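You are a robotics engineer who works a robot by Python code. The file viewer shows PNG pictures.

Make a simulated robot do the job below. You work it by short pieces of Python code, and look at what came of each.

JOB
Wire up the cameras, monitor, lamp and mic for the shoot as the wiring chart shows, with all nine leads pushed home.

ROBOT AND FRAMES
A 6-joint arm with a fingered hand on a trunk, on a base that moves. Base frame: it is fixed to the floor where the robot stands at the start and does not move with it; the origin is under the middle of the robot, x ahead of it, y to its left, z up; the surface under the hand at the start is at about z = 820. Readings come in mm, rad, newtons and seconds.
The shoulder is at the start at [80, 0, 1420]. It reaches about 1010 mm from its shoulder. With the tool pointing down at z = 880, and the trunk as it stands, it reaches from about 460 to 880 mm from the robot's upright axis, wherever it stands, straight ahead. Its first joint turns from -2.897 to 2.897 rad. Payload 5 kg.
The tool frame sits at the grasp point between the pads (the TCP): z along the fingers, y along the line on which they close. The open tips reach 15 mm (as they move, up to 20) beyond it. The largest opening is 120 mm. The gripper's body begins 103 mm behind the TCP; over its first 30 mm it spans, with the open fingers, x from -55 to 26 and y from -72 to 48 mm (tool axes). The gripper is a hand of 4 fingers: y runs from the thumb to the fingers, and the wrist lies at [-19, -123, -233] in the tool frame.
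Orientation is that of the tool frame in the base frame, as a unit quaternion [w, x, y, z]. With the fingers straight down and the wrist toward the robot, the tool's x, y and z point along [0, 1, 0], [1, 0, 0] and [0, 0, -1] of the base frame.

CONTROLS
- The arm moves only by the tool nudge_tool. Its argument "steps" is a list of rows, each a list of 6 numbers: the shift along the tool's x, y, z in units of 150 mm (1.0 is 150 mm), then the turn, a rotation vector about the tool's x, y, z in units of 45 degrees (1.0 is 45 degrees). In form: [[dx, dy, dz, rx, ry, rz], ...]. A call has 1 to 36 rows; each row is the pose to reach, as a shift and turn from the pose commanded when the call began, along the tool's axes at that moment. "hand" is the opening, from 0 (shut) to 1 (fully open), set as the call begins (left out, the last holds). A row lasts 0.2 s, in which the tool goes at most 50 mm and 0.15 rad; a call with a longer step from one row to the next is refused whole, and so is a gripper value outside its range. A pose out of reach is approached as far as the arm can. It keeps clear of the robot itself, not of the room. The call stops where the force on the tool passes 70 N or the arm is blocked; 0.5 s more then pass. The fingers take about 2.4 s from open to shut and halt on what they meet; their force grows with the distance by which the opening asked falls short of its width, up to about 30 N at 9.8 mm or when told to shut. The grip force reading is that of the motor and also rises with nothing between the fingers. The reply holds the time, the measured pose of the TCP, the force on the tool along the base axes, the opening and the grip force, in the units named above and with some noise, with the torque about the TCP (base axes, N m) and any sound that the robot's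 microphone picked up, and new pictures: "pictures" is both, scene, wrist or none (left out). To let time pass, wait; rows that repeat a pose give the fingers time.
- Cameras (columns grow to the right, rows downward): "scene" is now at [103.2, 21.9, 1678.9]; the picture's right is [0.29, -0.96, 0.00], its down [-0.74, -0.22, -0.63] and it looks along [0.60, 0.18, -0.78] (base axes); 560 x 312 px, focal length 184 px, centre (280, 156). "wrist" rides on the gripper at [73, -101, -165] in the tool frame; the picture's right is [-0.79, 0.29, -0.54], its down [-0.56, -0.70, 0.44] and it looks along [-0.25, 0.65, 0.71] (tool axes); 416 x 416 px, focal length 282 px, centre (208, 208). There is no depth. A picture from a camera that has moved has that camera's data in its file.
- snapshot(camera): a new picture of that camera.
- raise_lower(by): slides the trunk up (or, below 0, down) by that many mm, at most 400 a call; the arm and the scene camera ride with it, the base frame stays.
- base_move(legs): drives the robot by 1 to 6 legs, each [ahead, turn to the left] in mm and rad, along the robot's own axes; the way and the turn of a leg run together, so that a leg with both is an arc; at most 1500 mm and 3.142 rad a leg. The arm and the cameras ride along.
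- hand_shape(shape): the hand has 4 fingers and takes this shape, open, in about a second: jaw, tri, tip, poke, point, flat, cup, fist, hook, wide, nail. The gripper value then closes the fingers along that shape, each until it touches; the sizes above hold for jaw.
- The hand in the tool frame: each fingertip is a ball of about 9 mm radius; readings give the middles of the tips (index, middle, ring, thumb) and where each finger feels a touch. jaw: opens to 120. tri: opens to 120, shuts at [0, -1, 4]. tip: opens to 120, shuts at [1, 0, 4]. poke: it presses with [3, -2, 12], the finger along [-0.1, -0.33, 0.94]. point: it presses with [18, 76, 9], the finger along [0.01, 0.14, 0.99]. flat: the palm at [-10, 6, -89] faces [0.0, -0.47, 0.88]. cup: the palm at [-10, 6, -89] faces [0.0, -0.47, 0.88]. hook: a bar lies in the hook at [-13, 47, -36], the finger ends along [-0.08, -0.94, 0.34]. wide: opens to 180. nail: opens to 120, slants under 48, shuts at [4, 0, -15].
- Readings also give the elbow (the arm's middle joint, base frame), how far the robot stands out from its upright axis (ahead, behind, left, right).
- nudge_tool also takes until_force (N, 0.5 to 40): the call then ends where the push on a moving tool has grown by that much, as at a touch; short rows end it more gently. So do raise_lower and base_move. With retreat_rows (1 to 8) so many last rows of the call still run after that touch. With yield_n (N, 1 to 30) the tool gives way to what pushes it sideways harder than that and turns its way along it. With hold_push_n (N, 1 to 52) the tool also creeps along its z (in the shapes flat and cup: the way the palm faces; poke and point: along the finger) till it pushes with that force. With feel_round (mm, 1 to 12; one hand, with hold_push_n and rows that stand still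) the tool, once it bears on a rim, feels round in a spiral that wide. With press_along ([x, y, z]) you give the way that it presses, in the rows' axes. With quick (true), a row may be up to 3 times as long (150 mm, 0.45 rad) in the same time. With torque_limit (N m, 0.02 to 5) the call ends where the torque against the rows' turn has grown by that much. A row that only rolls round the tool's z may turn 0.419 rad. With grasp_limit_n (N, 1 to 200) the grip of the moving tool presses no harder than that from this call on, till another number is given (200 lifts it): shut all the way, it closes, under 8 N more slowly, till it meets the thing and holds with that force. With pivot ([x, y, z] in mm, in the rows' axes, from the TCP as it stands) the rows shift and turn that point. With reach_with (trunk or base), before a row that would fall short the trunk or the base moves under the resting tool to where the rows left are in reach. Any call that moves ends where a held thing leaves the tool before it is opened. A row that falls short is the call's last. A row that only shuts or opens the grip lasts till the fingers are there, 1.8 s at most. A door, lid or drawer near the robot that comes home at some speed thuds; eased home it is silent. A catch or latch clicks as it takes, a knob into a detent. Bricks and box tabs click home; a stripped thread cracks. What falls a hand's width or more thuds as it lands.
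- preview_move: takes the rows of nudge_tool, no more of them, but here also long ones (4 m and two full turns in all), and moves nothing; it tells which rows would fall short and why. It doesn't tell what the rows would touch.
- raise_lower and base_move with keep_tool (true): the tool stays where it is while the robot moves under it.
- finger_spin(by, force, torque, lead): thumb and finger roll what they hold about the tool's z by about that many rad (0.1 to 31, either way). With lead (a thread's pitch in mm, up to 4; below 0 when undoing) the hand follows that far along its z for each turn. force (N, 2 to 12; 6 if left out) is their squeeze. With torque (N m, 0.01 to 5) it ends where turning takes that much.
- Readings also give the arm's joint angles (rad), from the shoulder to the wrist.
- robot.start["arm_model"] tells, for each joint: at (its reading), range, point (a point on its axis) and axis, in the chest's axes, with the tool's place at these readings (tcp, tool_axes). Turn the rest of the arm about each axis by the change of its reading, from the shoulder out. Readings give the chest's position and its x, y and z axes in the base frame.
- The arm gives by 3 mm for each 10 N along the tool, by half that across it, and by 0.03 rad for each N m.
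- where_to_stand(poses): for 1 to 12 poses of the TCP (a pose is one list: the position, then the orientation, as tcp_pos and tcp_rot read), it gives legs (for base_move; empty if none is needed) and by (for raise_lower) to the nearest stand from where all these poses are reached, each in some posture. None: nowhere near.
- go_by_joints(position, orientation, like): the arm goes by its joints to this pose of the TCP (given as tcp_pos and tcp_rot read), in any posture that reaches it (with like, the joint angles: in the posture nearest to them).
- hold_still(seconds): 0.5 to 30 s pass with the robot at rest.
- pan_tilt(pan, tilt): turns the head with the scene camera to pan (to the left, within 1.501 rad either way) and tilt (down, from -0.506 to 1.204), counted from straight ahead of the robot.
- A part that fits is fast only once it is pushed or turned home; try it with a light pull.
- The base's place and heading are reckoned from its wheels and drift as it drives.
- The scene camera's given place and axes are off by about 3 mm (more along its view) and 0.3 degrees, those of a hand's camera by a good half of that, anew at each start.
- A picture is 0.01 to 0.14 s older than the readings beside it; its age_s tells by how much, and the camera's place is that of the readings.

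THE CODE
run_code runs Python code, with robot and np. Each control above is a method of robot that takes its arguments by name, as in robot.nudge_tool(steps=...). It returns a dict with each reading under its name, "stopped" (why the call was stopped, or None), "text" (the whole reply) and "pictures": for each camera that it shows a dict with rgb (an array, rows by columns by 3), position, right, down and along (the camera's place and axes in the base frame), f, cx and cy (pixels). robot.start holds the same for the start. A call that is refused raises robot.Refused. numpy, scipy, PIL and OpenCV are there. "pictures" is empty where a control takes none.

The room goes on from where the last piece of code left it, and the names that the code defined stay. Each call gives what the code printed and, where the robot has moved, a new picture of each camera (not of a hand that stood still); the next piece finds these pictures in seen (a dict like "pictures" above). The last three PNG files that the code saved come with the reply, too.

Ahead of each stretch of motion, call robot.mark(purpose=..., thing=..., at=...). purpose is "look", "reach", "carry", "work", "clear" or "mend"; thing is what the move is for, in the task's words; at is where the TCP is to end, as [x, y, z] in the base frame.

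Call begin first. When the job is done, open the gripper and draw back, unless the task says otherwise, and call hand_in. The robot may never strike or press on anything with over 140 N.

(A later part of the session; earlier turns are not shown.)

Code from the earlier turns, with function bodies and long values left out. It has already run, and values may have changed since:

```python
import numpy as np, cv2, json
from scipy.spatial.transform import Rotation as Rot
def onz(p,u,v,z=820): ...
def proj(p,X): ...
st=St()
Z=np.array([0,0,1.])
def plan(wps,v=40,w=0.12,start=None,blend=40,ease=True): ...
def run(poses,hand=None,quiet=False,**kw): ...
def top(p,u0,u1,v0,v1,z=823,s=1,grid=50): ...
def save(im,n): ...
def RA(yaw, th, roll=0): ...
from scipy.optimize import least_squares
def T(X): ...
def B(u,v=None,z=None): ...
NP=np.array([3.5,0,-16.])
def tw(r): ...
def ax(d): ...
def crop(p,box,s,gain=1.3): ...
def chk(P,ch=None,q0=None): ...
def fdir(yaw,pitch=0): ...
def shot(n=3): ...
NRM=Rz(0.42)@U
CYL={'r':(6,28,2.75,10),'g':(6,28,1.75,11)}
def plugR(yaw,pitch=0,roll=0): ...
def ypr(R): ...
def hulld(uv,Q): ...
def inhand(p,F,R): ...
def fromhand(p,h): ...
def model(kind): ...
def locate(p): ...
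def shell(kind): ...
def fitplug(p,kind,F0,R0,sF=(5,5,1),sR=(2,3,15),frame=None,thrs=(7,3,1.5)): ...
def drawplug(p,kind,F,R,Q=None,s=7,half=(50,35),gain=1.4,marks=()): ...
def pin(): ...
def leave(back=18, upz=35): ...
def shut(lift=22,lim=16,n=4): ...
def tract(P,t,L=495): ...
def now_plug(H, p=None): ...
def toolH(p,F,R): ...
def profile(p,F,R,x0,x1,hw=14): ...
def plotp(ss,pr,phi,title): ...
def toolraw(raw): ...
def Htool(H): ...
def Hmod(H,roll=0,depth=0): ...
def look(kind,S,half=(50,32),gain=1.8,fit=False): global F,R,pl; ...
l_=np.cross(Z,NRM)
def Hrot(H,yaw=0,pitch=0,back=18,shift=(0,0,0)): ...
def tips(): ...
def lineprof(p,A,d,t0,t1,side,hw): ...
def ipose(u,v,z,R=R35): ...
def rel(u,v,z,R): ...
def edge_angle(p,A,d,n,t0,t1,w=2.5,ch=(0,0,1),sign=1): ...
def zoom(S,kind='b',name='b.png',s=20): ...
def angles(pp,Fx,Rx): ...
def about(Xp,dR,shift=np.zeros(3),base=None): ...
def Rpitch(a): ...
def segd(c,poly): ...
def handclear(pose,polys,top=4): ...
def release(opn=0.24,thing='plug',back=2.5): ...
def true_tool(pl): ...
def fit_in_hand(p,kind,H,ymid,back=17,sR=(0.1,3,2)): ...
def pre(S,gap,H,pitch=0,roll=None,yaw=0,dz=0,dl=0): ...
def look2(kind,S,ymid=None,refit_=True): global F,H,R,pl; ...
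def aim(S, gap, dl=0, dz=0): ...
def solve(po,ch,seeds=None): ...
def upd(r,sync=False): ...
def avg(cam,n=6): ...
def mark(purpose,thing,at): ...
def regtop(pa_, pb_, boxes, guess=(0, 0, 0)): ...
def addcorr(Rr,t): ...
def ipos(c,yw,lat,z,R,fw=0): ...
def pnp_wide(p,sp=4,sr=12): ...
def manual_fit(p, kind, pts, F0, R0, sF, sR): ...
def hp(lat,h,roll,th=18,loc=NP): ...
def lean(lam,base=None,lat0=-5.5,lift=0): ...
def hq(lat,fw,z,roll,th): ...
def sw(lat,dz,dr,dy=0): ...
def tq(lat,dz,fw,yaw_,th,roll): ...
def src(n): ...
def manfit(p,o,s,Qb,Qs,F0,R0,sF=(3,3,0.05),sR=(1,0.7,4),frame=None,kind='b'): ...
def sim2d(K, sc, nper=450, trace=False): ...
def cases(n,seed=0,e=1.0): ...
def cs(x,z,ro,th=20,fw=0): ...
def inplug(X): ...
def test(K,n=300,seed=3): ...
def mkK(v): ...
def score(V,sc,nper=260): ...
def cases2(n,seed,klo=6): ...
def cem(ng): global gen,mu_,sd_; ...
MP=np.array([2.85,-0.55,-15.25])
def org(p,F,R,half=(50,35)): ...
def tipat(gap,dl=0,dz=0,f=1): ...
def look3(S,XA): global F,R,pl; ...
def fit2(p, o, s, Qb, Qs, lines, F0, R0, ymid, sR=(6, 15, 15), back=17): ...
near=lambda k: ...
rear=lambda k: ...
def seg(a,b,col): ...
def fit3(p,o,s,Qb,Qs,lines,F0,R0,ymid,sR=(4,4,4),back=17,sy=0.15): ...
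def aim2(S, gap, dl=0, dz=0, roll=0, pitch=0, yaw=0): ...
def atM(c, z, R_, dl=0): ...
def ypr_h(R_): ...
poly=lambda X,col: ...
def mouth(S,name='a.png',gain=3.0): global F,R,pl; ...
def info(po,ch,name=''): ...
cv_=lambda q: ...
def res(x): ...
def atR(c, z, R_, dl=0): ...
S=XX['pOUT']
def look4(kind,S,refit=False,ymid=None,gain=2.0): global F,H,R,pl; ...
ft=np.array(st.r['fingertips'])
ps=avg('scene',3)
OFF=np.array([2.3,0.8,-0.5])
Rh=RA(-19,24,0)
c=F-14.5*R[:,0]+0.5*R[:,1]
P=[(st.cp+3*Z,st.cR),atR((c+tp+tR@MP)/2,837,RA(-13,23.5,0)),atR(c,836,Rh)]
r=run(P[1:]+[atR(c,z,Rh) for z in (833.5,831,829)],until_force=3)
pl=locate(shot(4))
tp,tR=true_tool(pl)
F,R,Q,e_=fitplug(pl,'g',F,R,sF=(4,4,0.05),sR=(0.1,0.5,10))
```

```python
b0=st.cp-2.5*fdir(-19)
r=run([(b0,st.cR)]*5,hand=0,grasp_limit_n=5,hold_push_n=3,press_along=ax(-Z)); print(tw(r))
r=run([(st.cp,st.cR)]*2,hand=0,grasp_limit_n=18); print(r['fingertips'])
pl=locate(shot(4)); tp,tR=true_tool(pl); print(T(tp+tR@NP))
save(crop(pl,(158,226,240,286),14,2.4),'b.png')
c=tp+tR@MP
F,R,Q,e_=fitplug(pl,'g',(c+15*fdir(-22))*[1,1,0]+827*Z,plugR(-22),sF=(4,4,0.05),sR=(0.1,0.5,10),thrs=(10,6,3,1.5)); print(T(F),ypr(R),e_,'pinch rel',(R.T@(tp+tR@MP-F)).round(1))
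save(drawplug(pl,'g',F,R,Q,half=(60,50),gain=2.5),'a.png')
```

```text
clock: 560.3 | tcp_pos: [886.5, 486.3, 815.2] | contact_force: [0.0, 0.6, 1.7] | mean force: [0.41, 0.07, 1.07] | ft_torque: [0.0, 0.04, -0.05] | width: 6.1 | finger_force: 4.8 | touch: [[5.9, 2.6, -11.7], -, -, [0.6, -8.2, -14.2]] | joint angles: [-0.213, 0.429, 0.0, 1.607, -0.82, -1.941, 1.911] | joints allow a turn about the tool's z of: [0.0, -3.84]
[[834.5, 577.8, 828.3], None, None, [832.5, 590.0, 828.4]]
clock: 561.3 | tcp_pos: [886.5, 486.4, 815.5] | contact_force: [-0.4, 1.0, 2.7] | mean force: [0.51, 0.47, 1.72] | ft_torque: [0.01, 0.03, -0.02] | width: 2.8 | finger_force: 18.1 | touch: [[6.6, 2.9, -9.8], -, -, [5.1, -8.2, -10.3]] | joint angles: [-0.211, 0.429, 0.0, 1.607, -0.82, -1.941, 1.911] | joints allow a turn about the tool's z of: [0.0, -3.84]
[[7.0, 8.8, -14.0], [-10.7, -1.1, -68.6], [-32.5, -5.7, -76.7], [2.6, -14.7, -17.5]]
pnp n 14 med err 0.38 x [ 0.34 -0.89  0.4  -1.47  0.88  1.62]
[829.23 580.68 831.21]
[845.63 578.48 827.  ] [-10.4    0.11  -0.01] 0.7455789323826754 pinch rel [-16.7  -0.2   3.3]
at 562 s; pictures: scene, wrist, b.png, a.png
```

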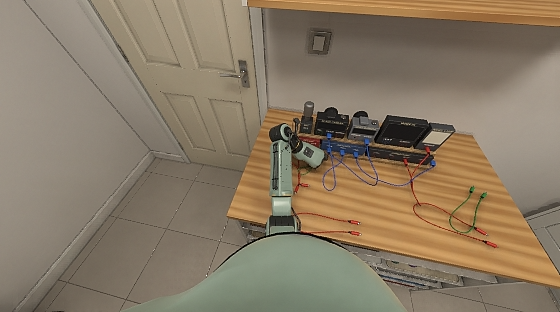

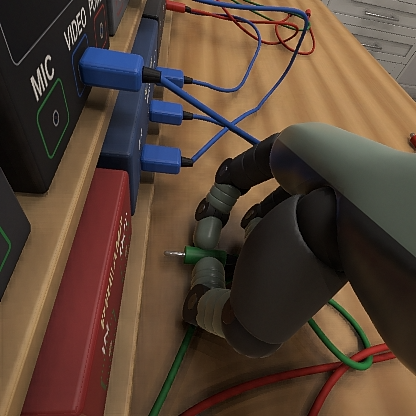

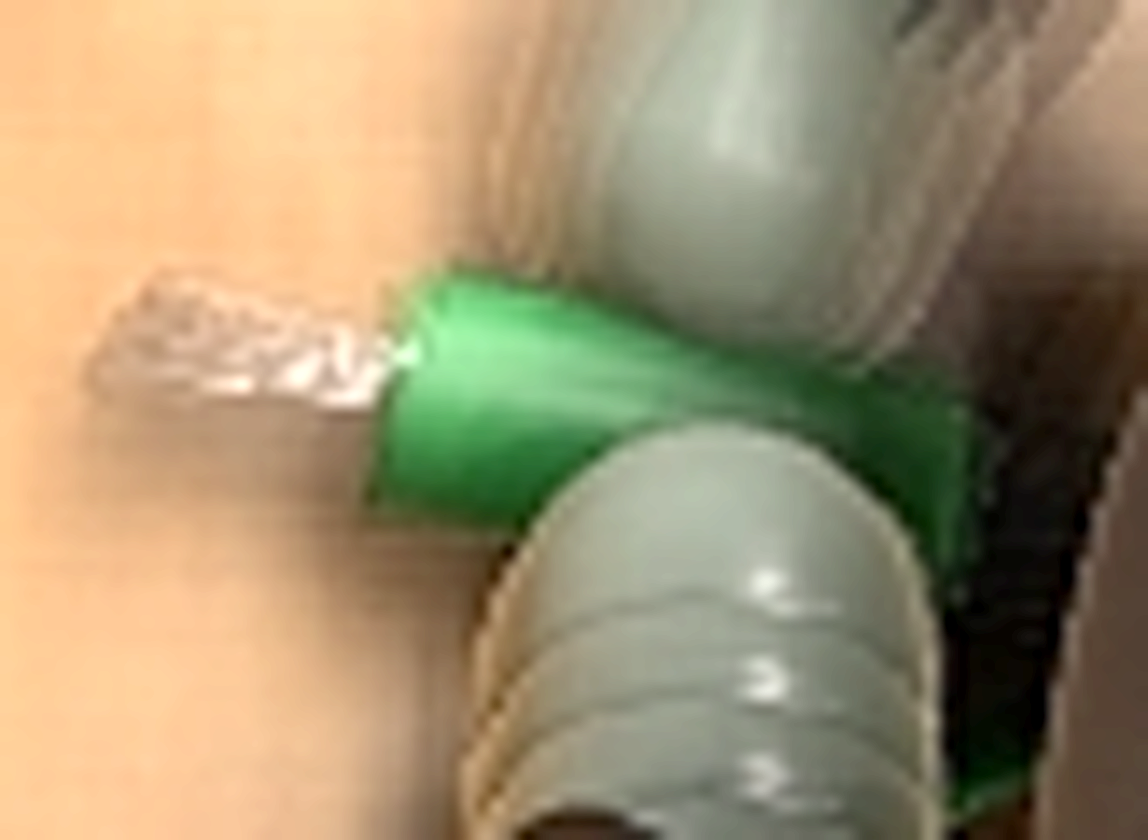

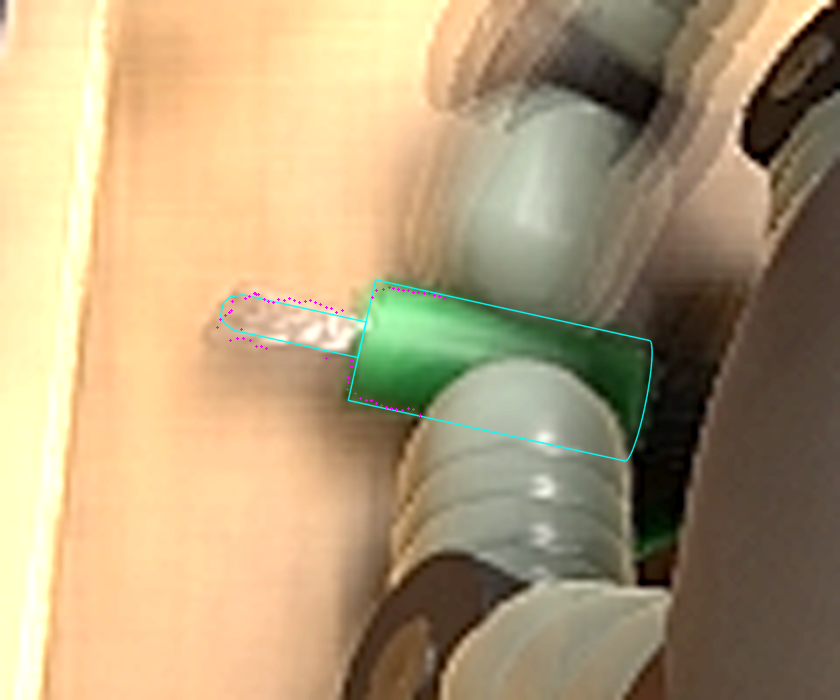

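```python
s1=robot.snapshot(camera='wrist'); print(s1.get('text','')[:600])
p=shot(1); save(crop(p,(140,170,280,320),7,2.2),'a.png')
```

```text
taken
at 562 s; pictures: a.png
```

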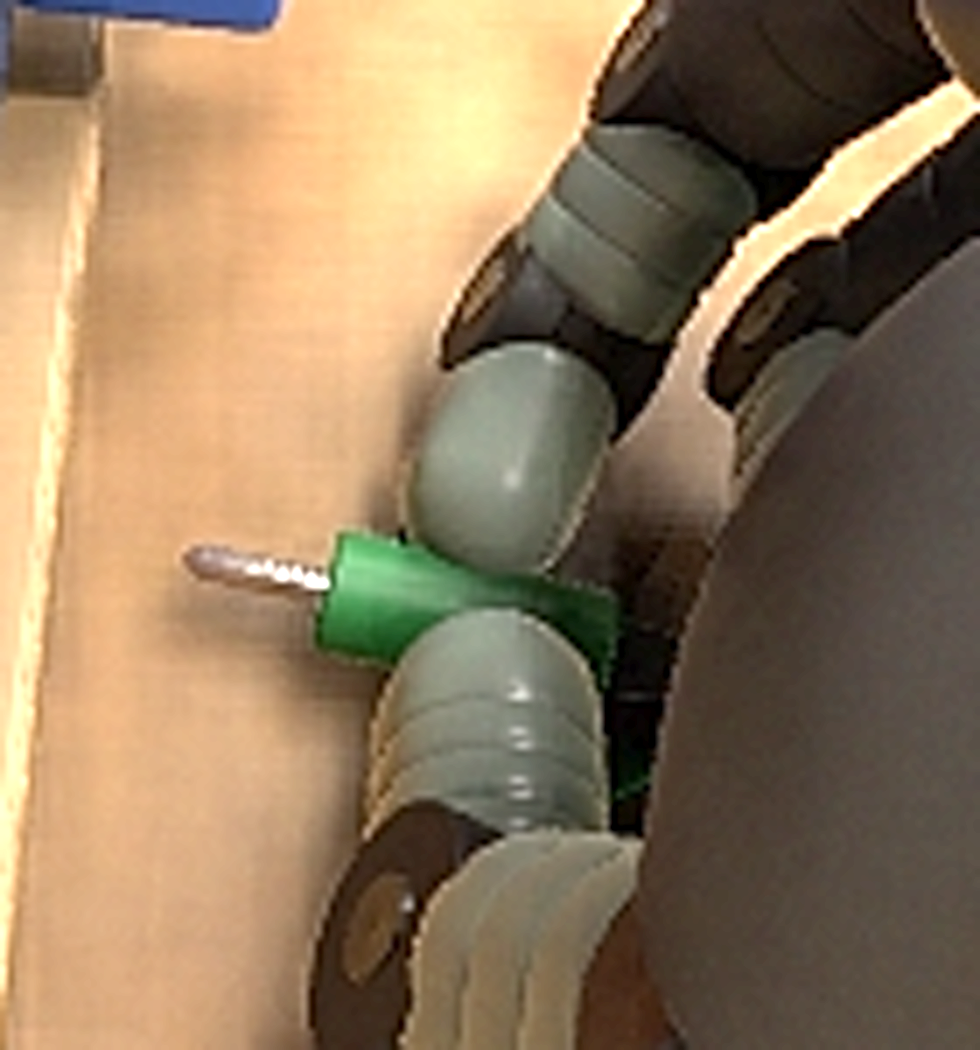

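```python
r=run([(st.cp,st.cR)]*3,hand=0,grasp_limit_n=9); print(r['fingertips'])
pl=locate(shot(4)); tp,tR=true_tool(pl); print(T(tp+tR@NP))
F,R,Q,e_=fitplug(pl,'g',F,R,sF=(4,4,0.05),sR=(0.1,0.5,10),thrs=(10,6,3,1.5)); print(T(F),ypr(R),e_,'pinch rel',(R.T@(tp+tR@MP-F)).round(1))
H0=inhand(pl,F,R); t=Htool(H0); print(t[0]-17*t[1][:,0],t[1][:,0])
save(drawplug(pl,'g',F,R,Q,half=(50,35),s=9,gain=2.5),'a.png')
```

```text
clock: 563.0 | tcp_pos: [887.3, 485.1, 815.1] | contact_force: [0.2, -0.1, 4.3] | mean force: [0.28, -0.38, 3.15] | ft_torque: [0.04, 0.0, 0.03] | width: 2.2 | finger_force: 9.1 | touch: [[3.7, 2.7, -10.8], -, -, [2.0, -8.6, -11.9]] | joint angles: [-0.211, 0.431, 0.0, 1.609, -0.82, -1.939, 1.909] | joints allow a turn about the tool's z of: [0.0, -3.84]
[[4.4, 9.0, -14.0], [-10.7, -1.1, -68.6], [-32.8, -5.1, -77.9], [0.6, -15.7, -16.6]]
pnp n 12 med err 0.3 x [ 0.04 -0.95 -0.08  0.36  5.38 -0.83]
[829.47 580.07 831.85]
[845.3  578.06 827.  ] [-10.83   0.14  -0.01] 0.7839034110498397 pinch rel [-16.1  -0.4   3.9]
[  0.43  -0.79 -12.01] [ 0.91 -0.14  0.4 ]
at 563 s; pictures: scene, wrist, a.png
```

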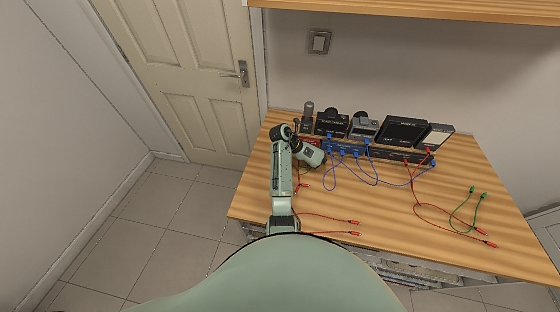

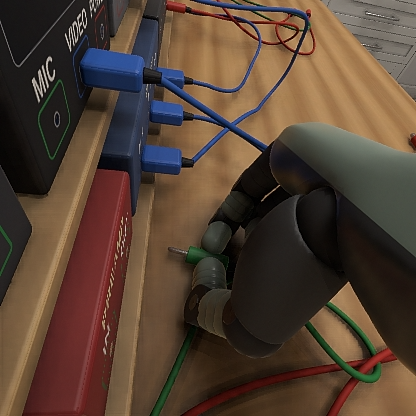

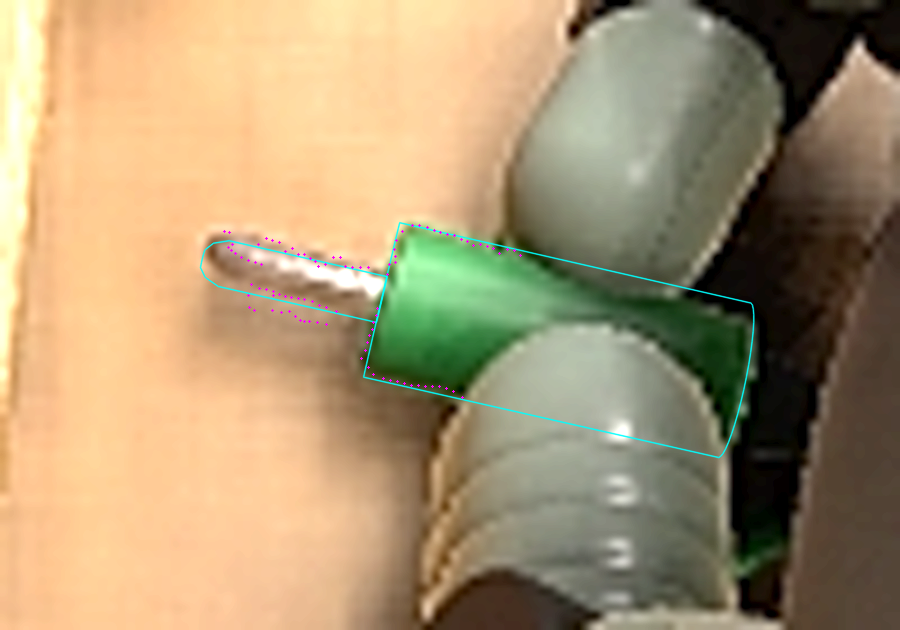

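```python
H=Hrot(H0,-2.5,0,back=8); OFF=np.array([2.0,0.5,-0.3]); 
e=pre(S,27,H,roll=-9)
P=plan([(st.cp+16*Z,st.cR),pre(S,34,H,roll=-9,dz=1),e],v=12,w=0.08,blend=8); qs=chk(P); chk([pre(S,-1,H,roll=-9)],q0=qs[-1])
mark('carry','green lead plug to PREAMP OUT',e[0])
r=run(P); print(r['fingertips'])
look4('g',S); o=np.array([158,226]); save(crop(pl,(158,226,240,286),14,2.2),'b.png')
```

```text
n 7 worst 0.0 qend [-0.27, 0.4, 0.0, 1.69, -0.94, -1.83, 1.67] maxstep 0.06
clear [('ring', 'table', 12, 0), ('thk', 'table', 13, 0), ('dip', 'table', 16, 0), ('ringp', 'table', 16, 0)]
n 1 worst 0.0 qend [-0.26, 0.46, 0.0, 1.58, -0.92, -1.8, 1.7] maxstep 0.1
clear [('thk', 'low', 1, 0), ('dip', 'low', 11, 0), ('thk', 'board', 13, 0), ('thumbb', 'low', 18, 0)]
clock: 564.7 | tcp_pos: [897.0, 497.0, 843.3] | contact_force: [0.1, 1.1, -0.3] | ft_torque: [0.02, 0.05, -0.03] | width: 1.3 | finger_force: 9.7 | touch: [[2.7, 2.9, -9.7], -, -, [0.7, -8.7, -11.8]] | joint angles: [-0.267, 0.393, 0.0, 1.686, -0.939, -1.822, 1.672] | joints allow a turn about the tool's z of: [0.349, -3.491]
[[4.4, 9.0, -14.0], [-10.7, -1.1, -68.6], [-32.8, -5.1, -77.9], [2.2, -15.0, -16.5]]
pnp n 25 med err 0.36 x [-0.07 -1.2   0.33  0.52  2.14 -0.11]
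plug [854.8 595.2 854.6] [ 0.63 -0.01 -9.06] tip to go: along 13.1 left 1.0 up 2.7
at 565 s; pictures: scene, wrist, a.png, b.png
```

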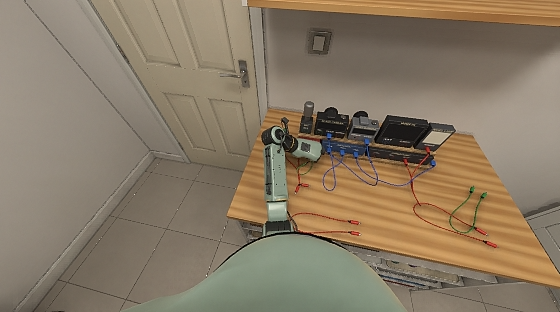

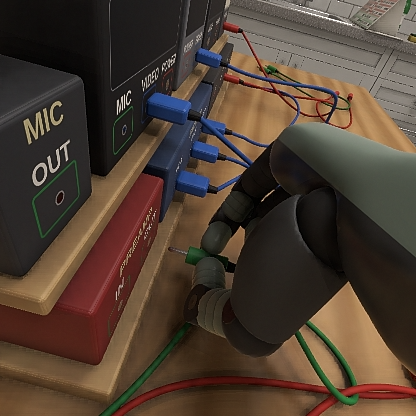

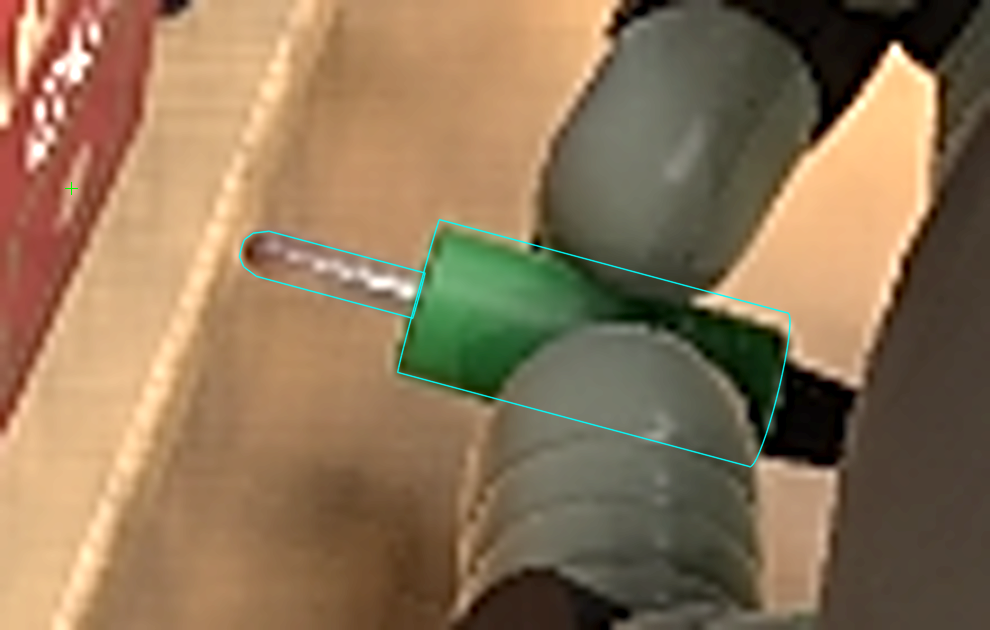

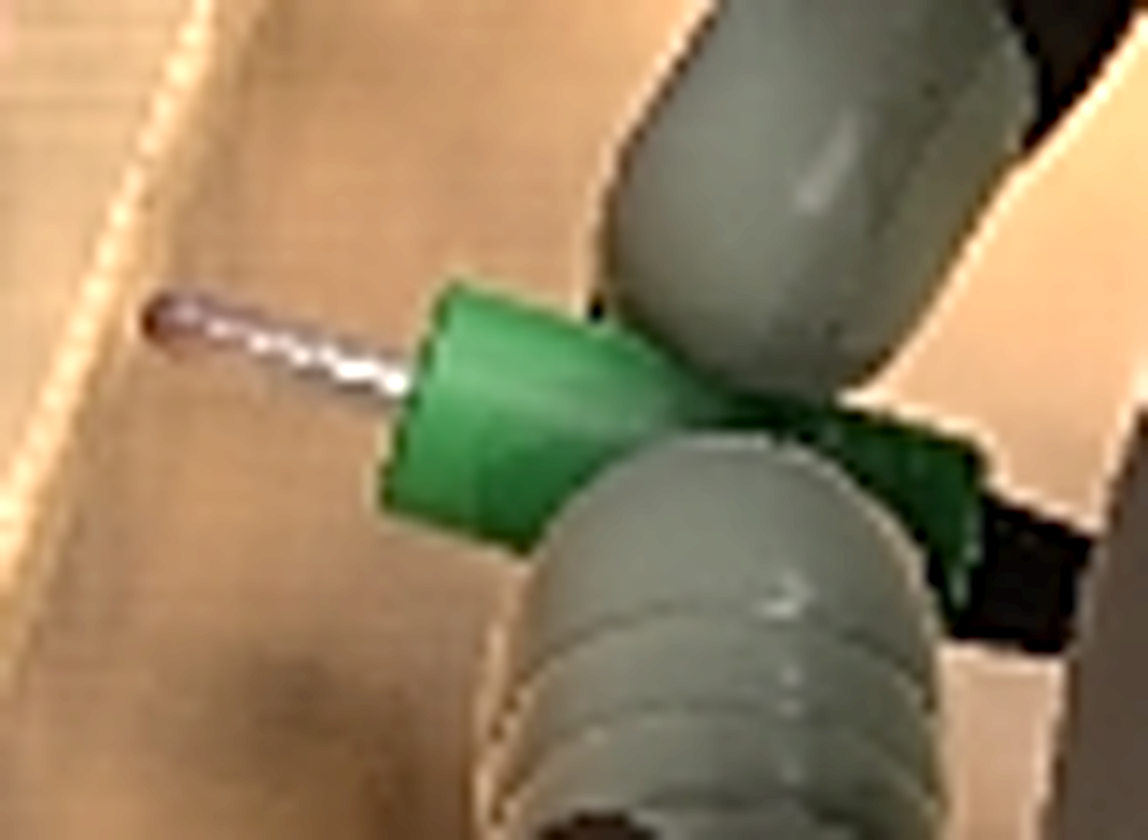

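```python
def fitc(p,kind,o,s,Qb,Qs,H0,ymid,sR=(1.5,1.5),back=17):
    cv=lambda q:np.array(q,float).reshape(-1,2)/s+o; Ms=[model(kind),shell(kind)]; tp,tR=true_tool(p); F0,R0=fromhand(p,H0)
    pose=lambda x:(F0+x[:3],R0@Rot.from_rotvec(np.radians([0,x[3],x[4]])).as_matrix())
    def res(x):
        F,R=pose(x); out=[(hulld(proj(p,F+M@R.T),cv(q))-b)/0.4 for M,q,b in zip(Ms,(Qb,Qs),x[5:7]) if len(q)]
        return np.concatenate(out+[[((tR.T@(F-back*R[:,0]-tp))[1]-ymid)/0.1],x[3:5]/sR,x[5:7]/0.5])
    s_=least_squares(res,np.zeros(7),loss='soft_l1'); print('res',(s_.fun[:-5]*0.4).round(1),'x',s_.x.round(2)); F,R=pose(s_.x); return inhand(p,F,R)
Qb=[(455,280),(520,297),(580,314),(880,410),(970,438),(988,470),(965,590),(385,512),(450,530),(520,550),(380,485),(400,410),(430,315)]
Qs=[(142,318),(165,293),(230,305),(320,328),(400,350),(160,348),(230,365),(310,385),(385,404)]
H=fitc(pl,'g',o,14,Qb,Qs,H,-2.2); F,R=fromhand(pl,H); d=S-F-13.8*R[:,0]; print(ypr(R),d@np.array([NRM,l_,Z]).T); t=Htool(H); print(t[0]-17*t[1][:,0],t[1][:,0])
save(drawplug(pl,'g',F,R,None,marks=[S],half=(55,35),gain=2,s=9),'a.png')
for e_ in (NRM,l_,Z): print(proj(pl,S+e_)-proj(pl,S))
```

```text
res [-0.3 -0.1  0.  -0.2 -0.2  0.1  0.6  0.1 -0.1 -0.2  0.1  0.2  0.2 -0.
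 -0.3 -0.1  0.2  0.4  0.3 -0.  -0.3 -0.6] x [ 0.07  0.45  0.45 -0.65 -2.06 -0.06 -0.5 ]
[-1.3   0.96 -9.05] [13.11  1.01  2.03]
[  0.46  -2.17 -12.35] [ 0.92 -0.07  0.39]
[-1.44 -0.39]
[-0.49  1.07]
[ 0.11 -0.99]
at 565 s; pictures: a.png
```

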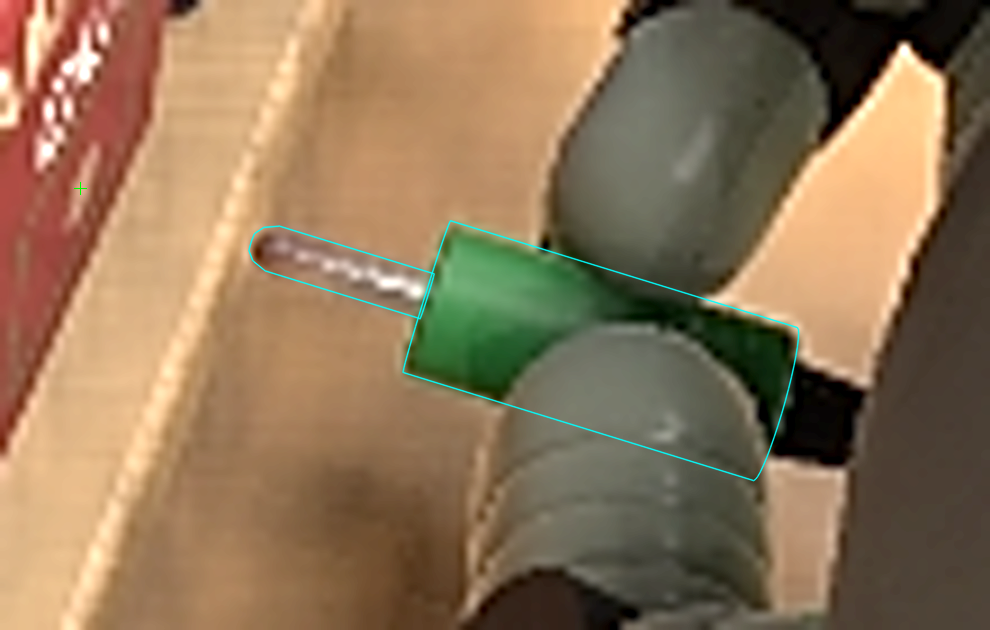

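```python
e=aim(S,17)
mark('work','push the green plug into PREAMP OUT',e[0]+17*NRM)
r=run([((st.cp+e[0])/2+0.5*(e[0]-st.cp-((e[0]-st.cp)@NRM)*NRM),e[1]),e],quiet=True)
look4('g',S); zoom(S,'g')
```

```text
pnp n 24 med err 0.35 x [ 0.03 -2.3   1.13 -0.7   6.38  1.16]
plug [864.2 596.5 857.3] [ 0.13 -0.28 -8.8 ] tip to go: along 3.7 left -0.2 up 0.1
at 567 s; pictures: scene, wrist, a.png, b.png
```

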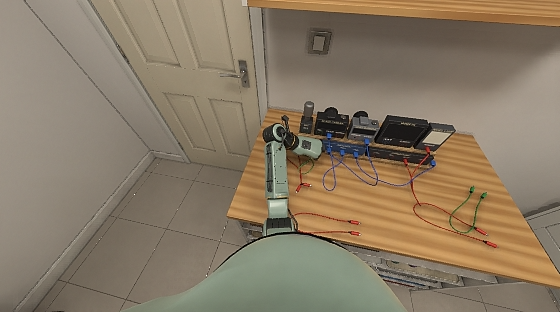

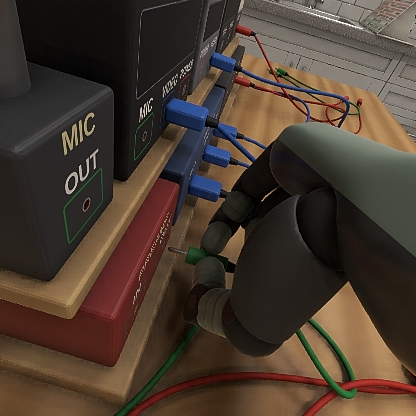

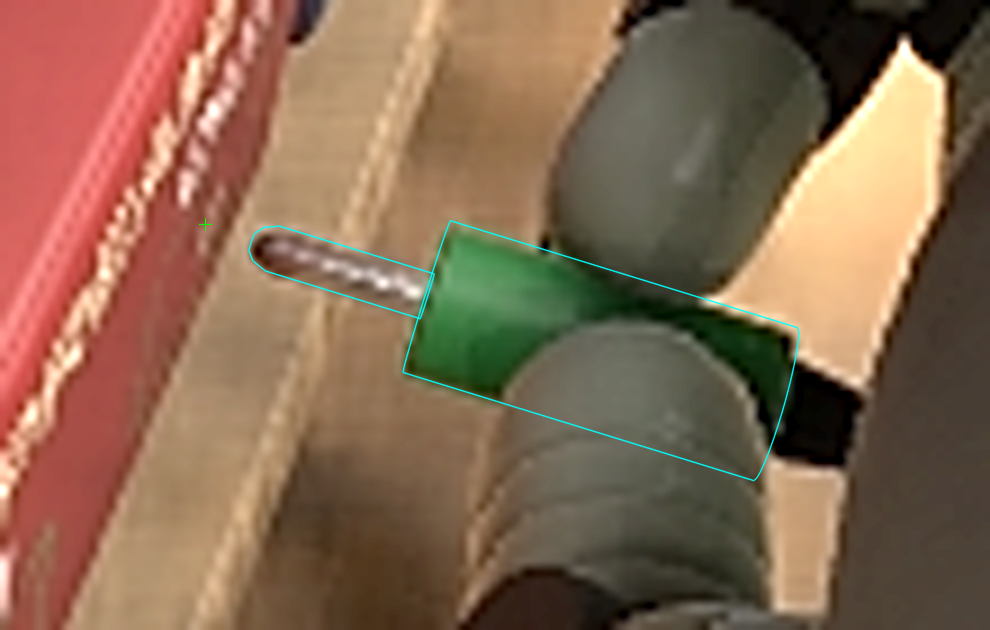

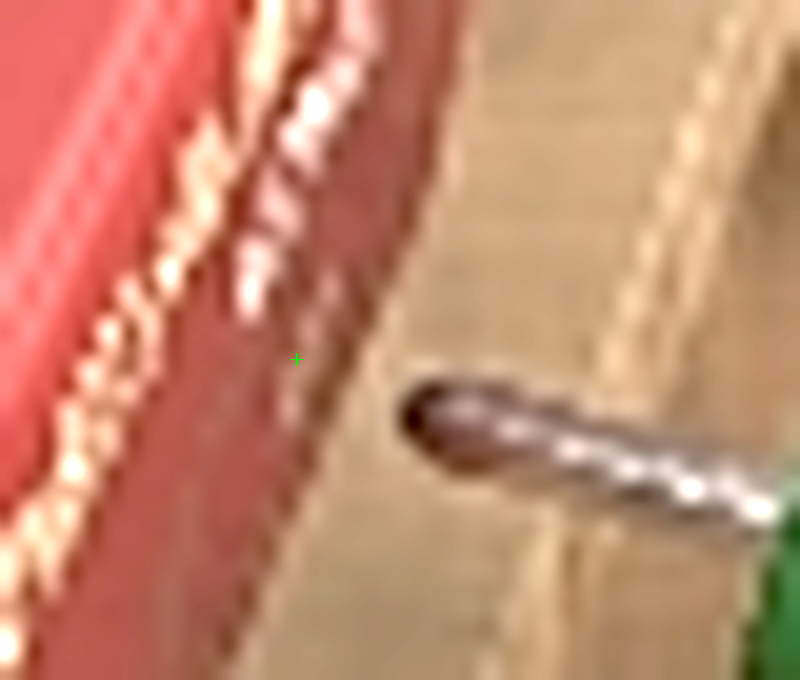

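```python
def hole(S,kind,name='b.png',gain=2.4,n=10,re=True):
    global pl,F,R
    if re: pl=locate(shot(n))
    c_=proj(pl,S); o=np.array([int(c_[0])-10,int(c_[1])-13]); box=(o[0],o[1],o[0]+36,o[1]+30)
    im=crop(pl,box,22,gain); im2=im.copy(); F,R=fromhand(pl,H); d=S-F-CYL[kind][3]*R[:,0]; print(ypr(R),'tip to go: along %.1f left %.1f up %.1f'%(d@NRM,d@l_,d[2]))
    poly=lambda X,col: cv2.polylines(im2,[np.round((X-o)*22*16).astype(np.int32)],True,col,1,cv2.LINE_AA,4)
    rr=CYL[kind][2]+1.0; poly(proj(pl,np.array([S+rr*np.cos(a)*l_+rr*np.sin(a)*Z-0.5*NRM for a in np.linspace(0,6.28,24)])),(0,255,0))
    for M in (model(kind),shell(kind)): poly(cv2.convexHull(proj(pl,F+M@R.T).astype(np.float32))[:,0],(0,255,255))
    save(np.hstack([im,im2]),name); return o
o=hole(S,'g'); print(o,(proj(pl,S-0.5*NRM)-o)*22,(proj(pl,F+13.8*R[:,0])-o)*22)
J=np.array([proj(pl,S+e_)-proj(pl,S) for e_ in (NRM,l_,Z)]); print(J)
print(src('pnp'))
```

```text
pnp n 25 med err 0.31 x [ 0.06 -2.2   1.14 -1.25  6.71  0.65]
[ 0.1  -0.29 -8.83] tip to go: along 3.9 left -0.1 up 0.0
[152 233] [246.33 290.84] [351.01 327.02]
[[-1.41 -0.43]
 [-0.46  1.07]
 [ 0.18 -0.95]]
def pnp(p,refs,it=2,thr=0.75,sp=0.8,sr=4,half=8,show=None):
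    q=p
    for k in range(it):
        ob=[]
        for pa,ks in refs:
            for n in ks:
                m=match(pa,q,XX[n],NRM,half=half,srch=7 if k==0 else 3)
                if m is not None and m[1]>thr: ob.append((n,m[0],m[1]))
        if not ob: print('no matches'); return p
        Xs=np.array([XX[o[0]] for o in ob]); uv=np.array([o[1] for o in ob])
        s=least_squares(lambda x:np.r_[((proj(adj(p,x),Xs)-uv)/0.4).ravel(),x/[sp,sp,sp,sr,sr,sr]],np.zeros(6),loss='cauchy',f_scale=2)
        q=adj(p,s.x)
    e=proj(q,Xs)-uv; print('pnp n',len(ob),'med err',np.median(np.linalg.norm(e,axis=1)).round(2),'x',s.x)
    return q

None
at 568 s; pictures: b.png
```

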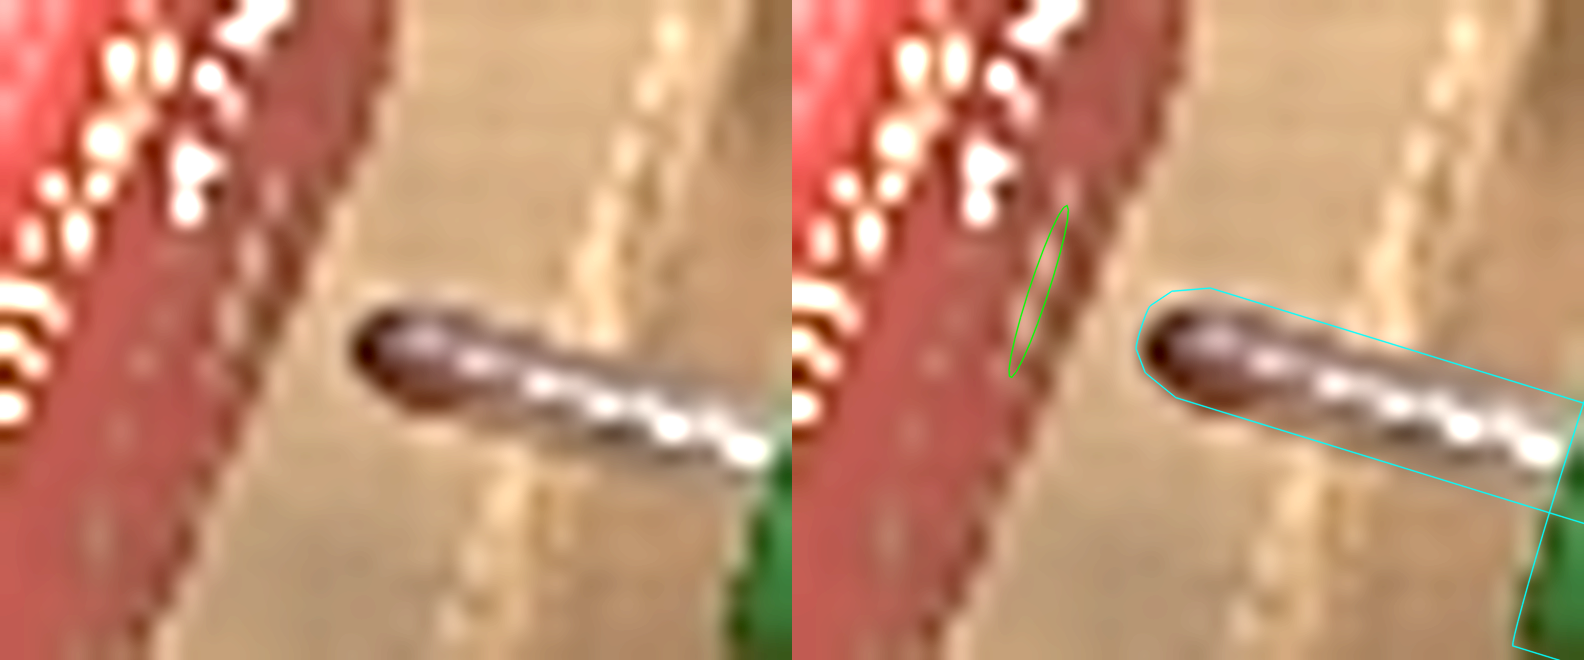

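```python
b0=st.cp-0.45*l_+0.5*Z
r=run([(b0+d*NRM,st.cR) for d in (1.5,3.5,5.5,7.5,9.5,11.5)],until_force=3)
o=hole(S,'g'); save(drawplug(pl,'g',F,R,None,marks=[S],half=(55,35),gain=2,s=9),'a.png')
```

```text
STOPPED stopped in row 6: the force on the tool changed by as much as was asked; the commanded pose now lies on the row's line, as far along as the tool got
clock: 569.4 | tcp_pos: [916.0, 495.8, 848.2] | contact_force: [0.1, 1.1, 0.2] | ft_torque: [-0.02, 0.01, -0.02] | width: 1.5 | finger_force: 6.2 | touch: [[0.9, 2.5, -8.3], -, -, [2.1, -8.5, -9.6]] | joint angles: [-0.251, 0.435, 0.0, 1.639, -0.916, -1.803, 1.644] | joints allow a turn about the tool's z of: [0.349, -3.491] | stopped in row 6: the force on the tool changed by as much as was asked; the commanded pose now lies on the row's line, as far along as the tool got
pnp n 16 med err 0.31 x [ 0.26 -1.74 -0.25  1.71  0.34 -0.42]
[ 0.15 -0.04 -8.87] tip to go: along -5.5 left 1.0 up -0.8
at 569 s; pictures: scene, wrist, b.png, a.png
```

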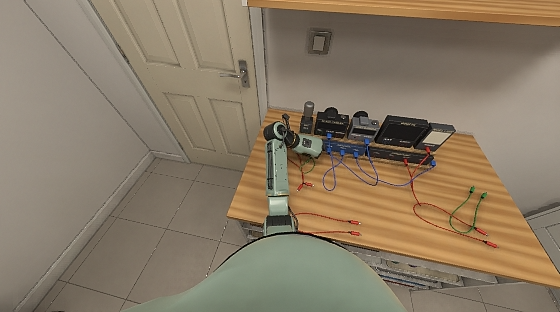

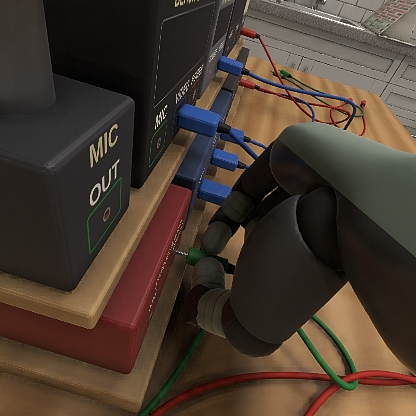

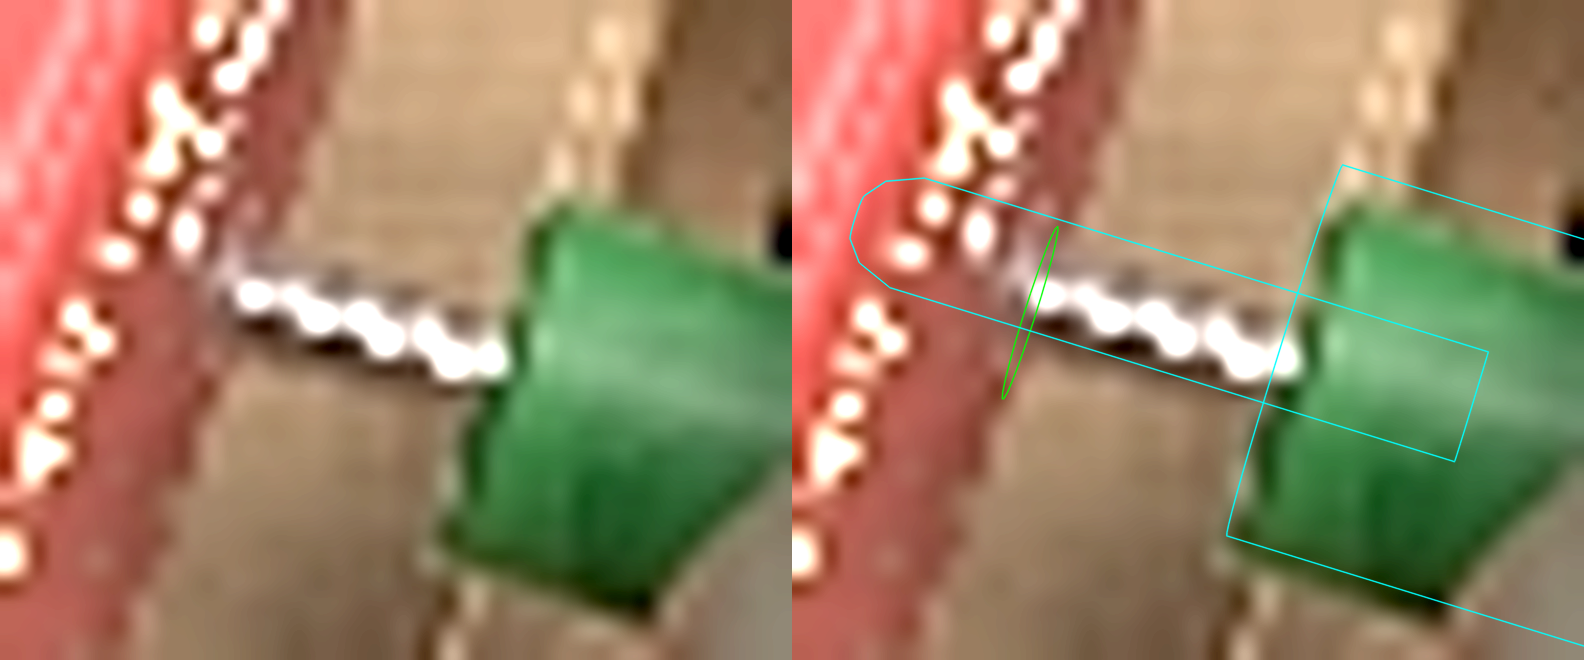

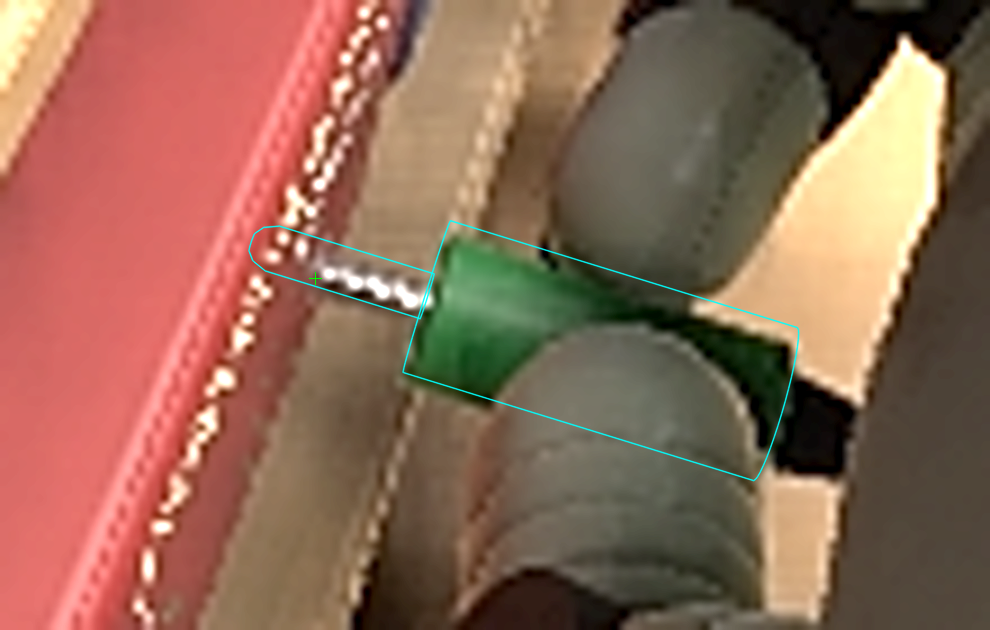

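```python
b0=st.cp+2*NRM-1.0*Z+0.6*l_
r=run([(b0,st.cR)]*8,hand=0,grasp_limit_n=200,hold_push_n=16,press_along=ax(NRM)); print(r['fingertips'])
o=hole(S,'g',n=3); save(crop(pl,(140,200,260,340),7,2.2),'a.png')
```

```text
clock: 571.2 | tcp_pos: [922.7, 495.7, 847.5] | contact_force: [-13.4, 4.8, 1.3] | mean force: [-9.47, 3.31, 2.31] | ft_torque: [-0.02, -0.09, 0.06] | width: 0.2 | finger_force: 30.3 | touch: [[0.2, 2.4, -5.8], -, -, [0.7, -7.4, -9.2]] | joint angles: [-0.248, 0.456, 0.0, 1.599, -0.913, -1.792, 1.655] | joints allow a turn about the tool's z of: [0.349, -3.491]
[[5.6, 9.3, -12.8], [-10.4, -2.9, -70.5], [-33.1, -5.3, -78.6], [-0.5, -14.3, -16.8]]
pnp n 15 med err 0.31 x [-0.55 -2.66 -0.14 -0.37  1.68  0.09]
[ 0.11 -0.22 -8.86] tip to go: along -12.6 left 0.1 up -1.0
at 571 s; pictures: scene, wrist, b.png, a.png
```

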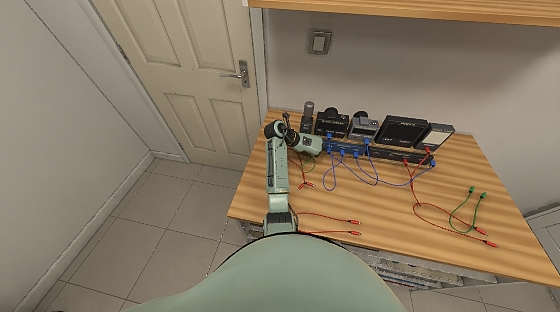

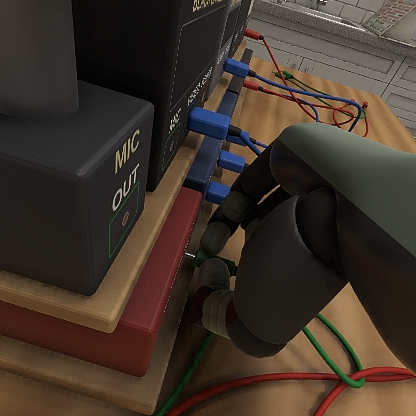

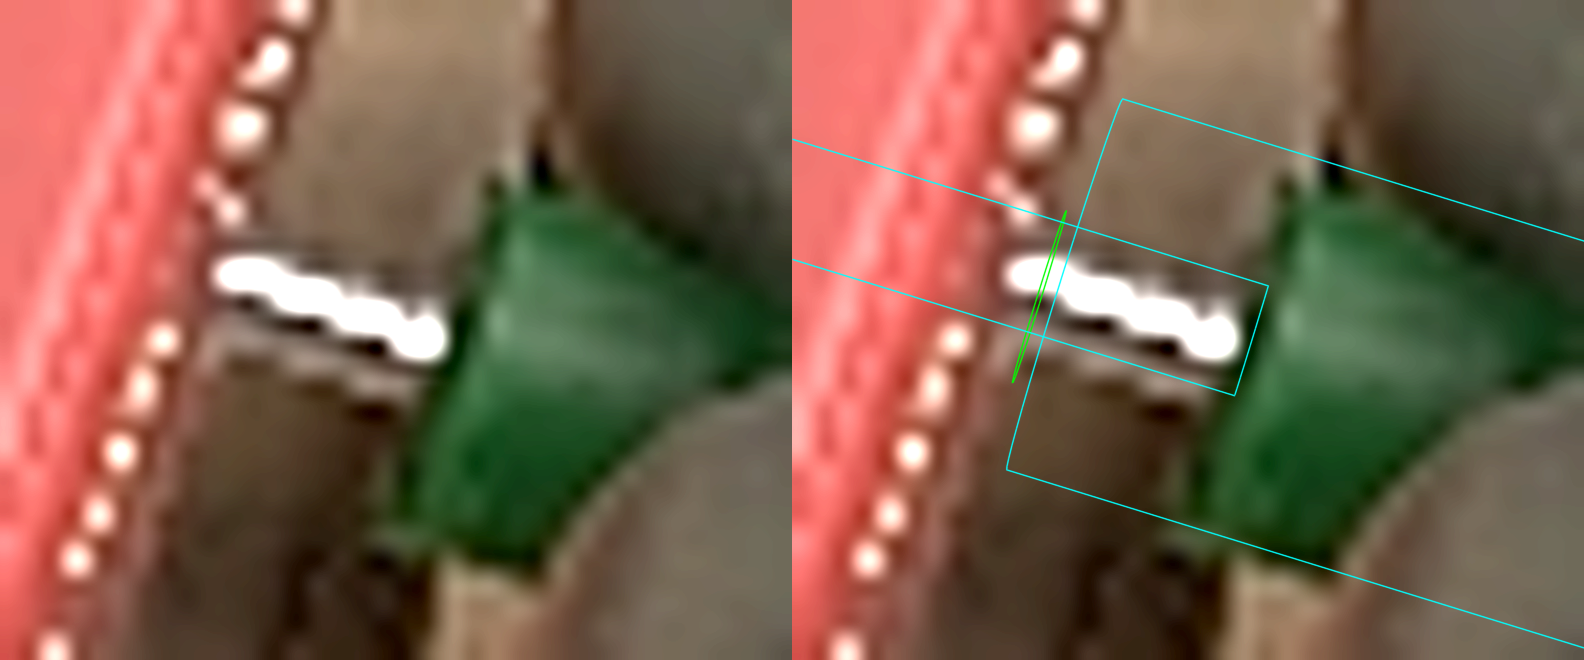

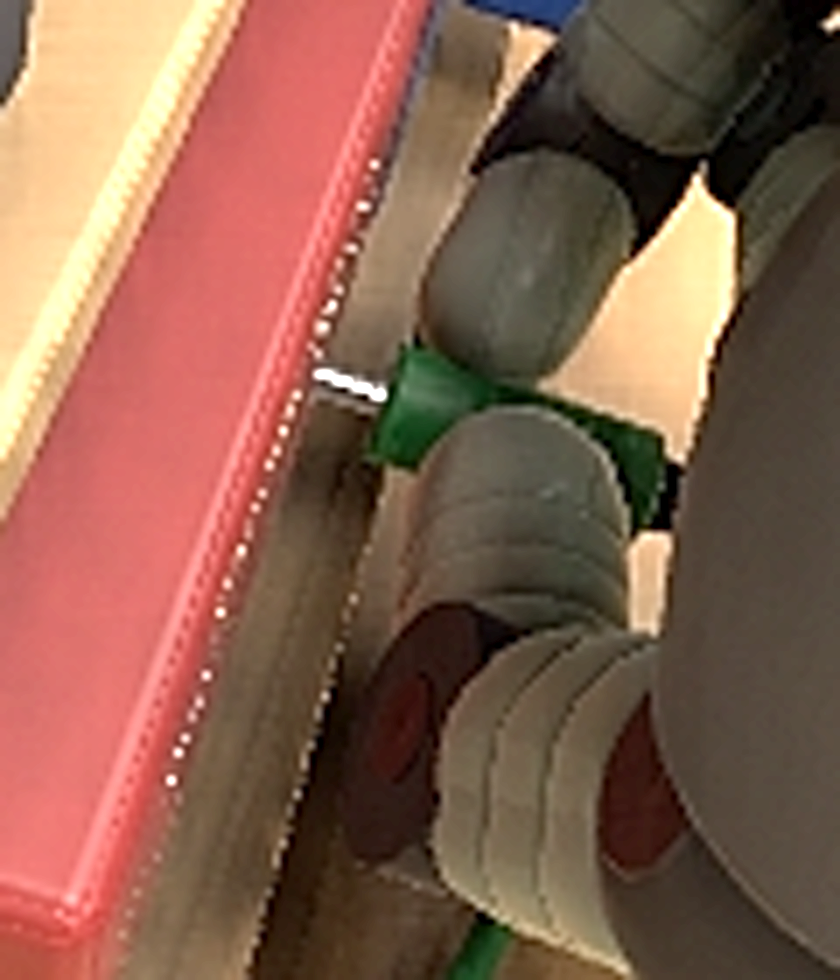

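```python
mark('mend','green plug in PREAMP OUT',st.p-12*NRM-5*Z)
r=run([(st.cp-2*NRM,st.cR),(st.cp-4*NRM,st.cR)],hand=0.14,quiet=True)
pl=locate(shot(3)); tp,tR=true_tool(pl); OFF=st.cp-tp; print(OFF)
Rh=RA(-2,29,-8); BM=np.array([3.3,-2.4,-15.3])
def grip_at(c,R_): return (c-R_@BM+OFF,R_)
e=grip_at(S-26*NRM+0.5*Z,Rh); P=plan([e],v=6,w=0.05,ease=False); chk(P+[grip_at(S-17*NRM,Rh)])
r=run(P,quiet=True)
pl=locate(shot(4)); tp,tR=true_tool(pl); print((tp+tR@BM-S)@np.array([NRM,l_,Z]).T)
F=S-7*NRM; R=plugR(0.42); save(drawplug(pl,'g',F,R,None,marks=[S],half=(55,40),gain=2.2,s=9),'a.png')
```

```text
pnp n 15 med err 0.31 x [-0.31 -0.85  0.17 -1.4   0.49 -0.74]
[-3.51  3.55  1.59]
n 4 worst 0.0 qend [-0.25, 0.37, 0.0, 1.7, -0.9, -1.71, 1.69] maxstep 0.06
clear [('thk', 'low', 13, 3), ('thk', 'board', 16, 3), ('dip', 'low', 17, 3), ('elbow', 'table', 26, 0)]
pnp n 25 med err 0.23 x [-0.57 -0.8   0.21  0.7   2.69  0.63]
[-26.65   1.31   1.5 ]
at 573 s; pictures: scene, wrist, a.png
```

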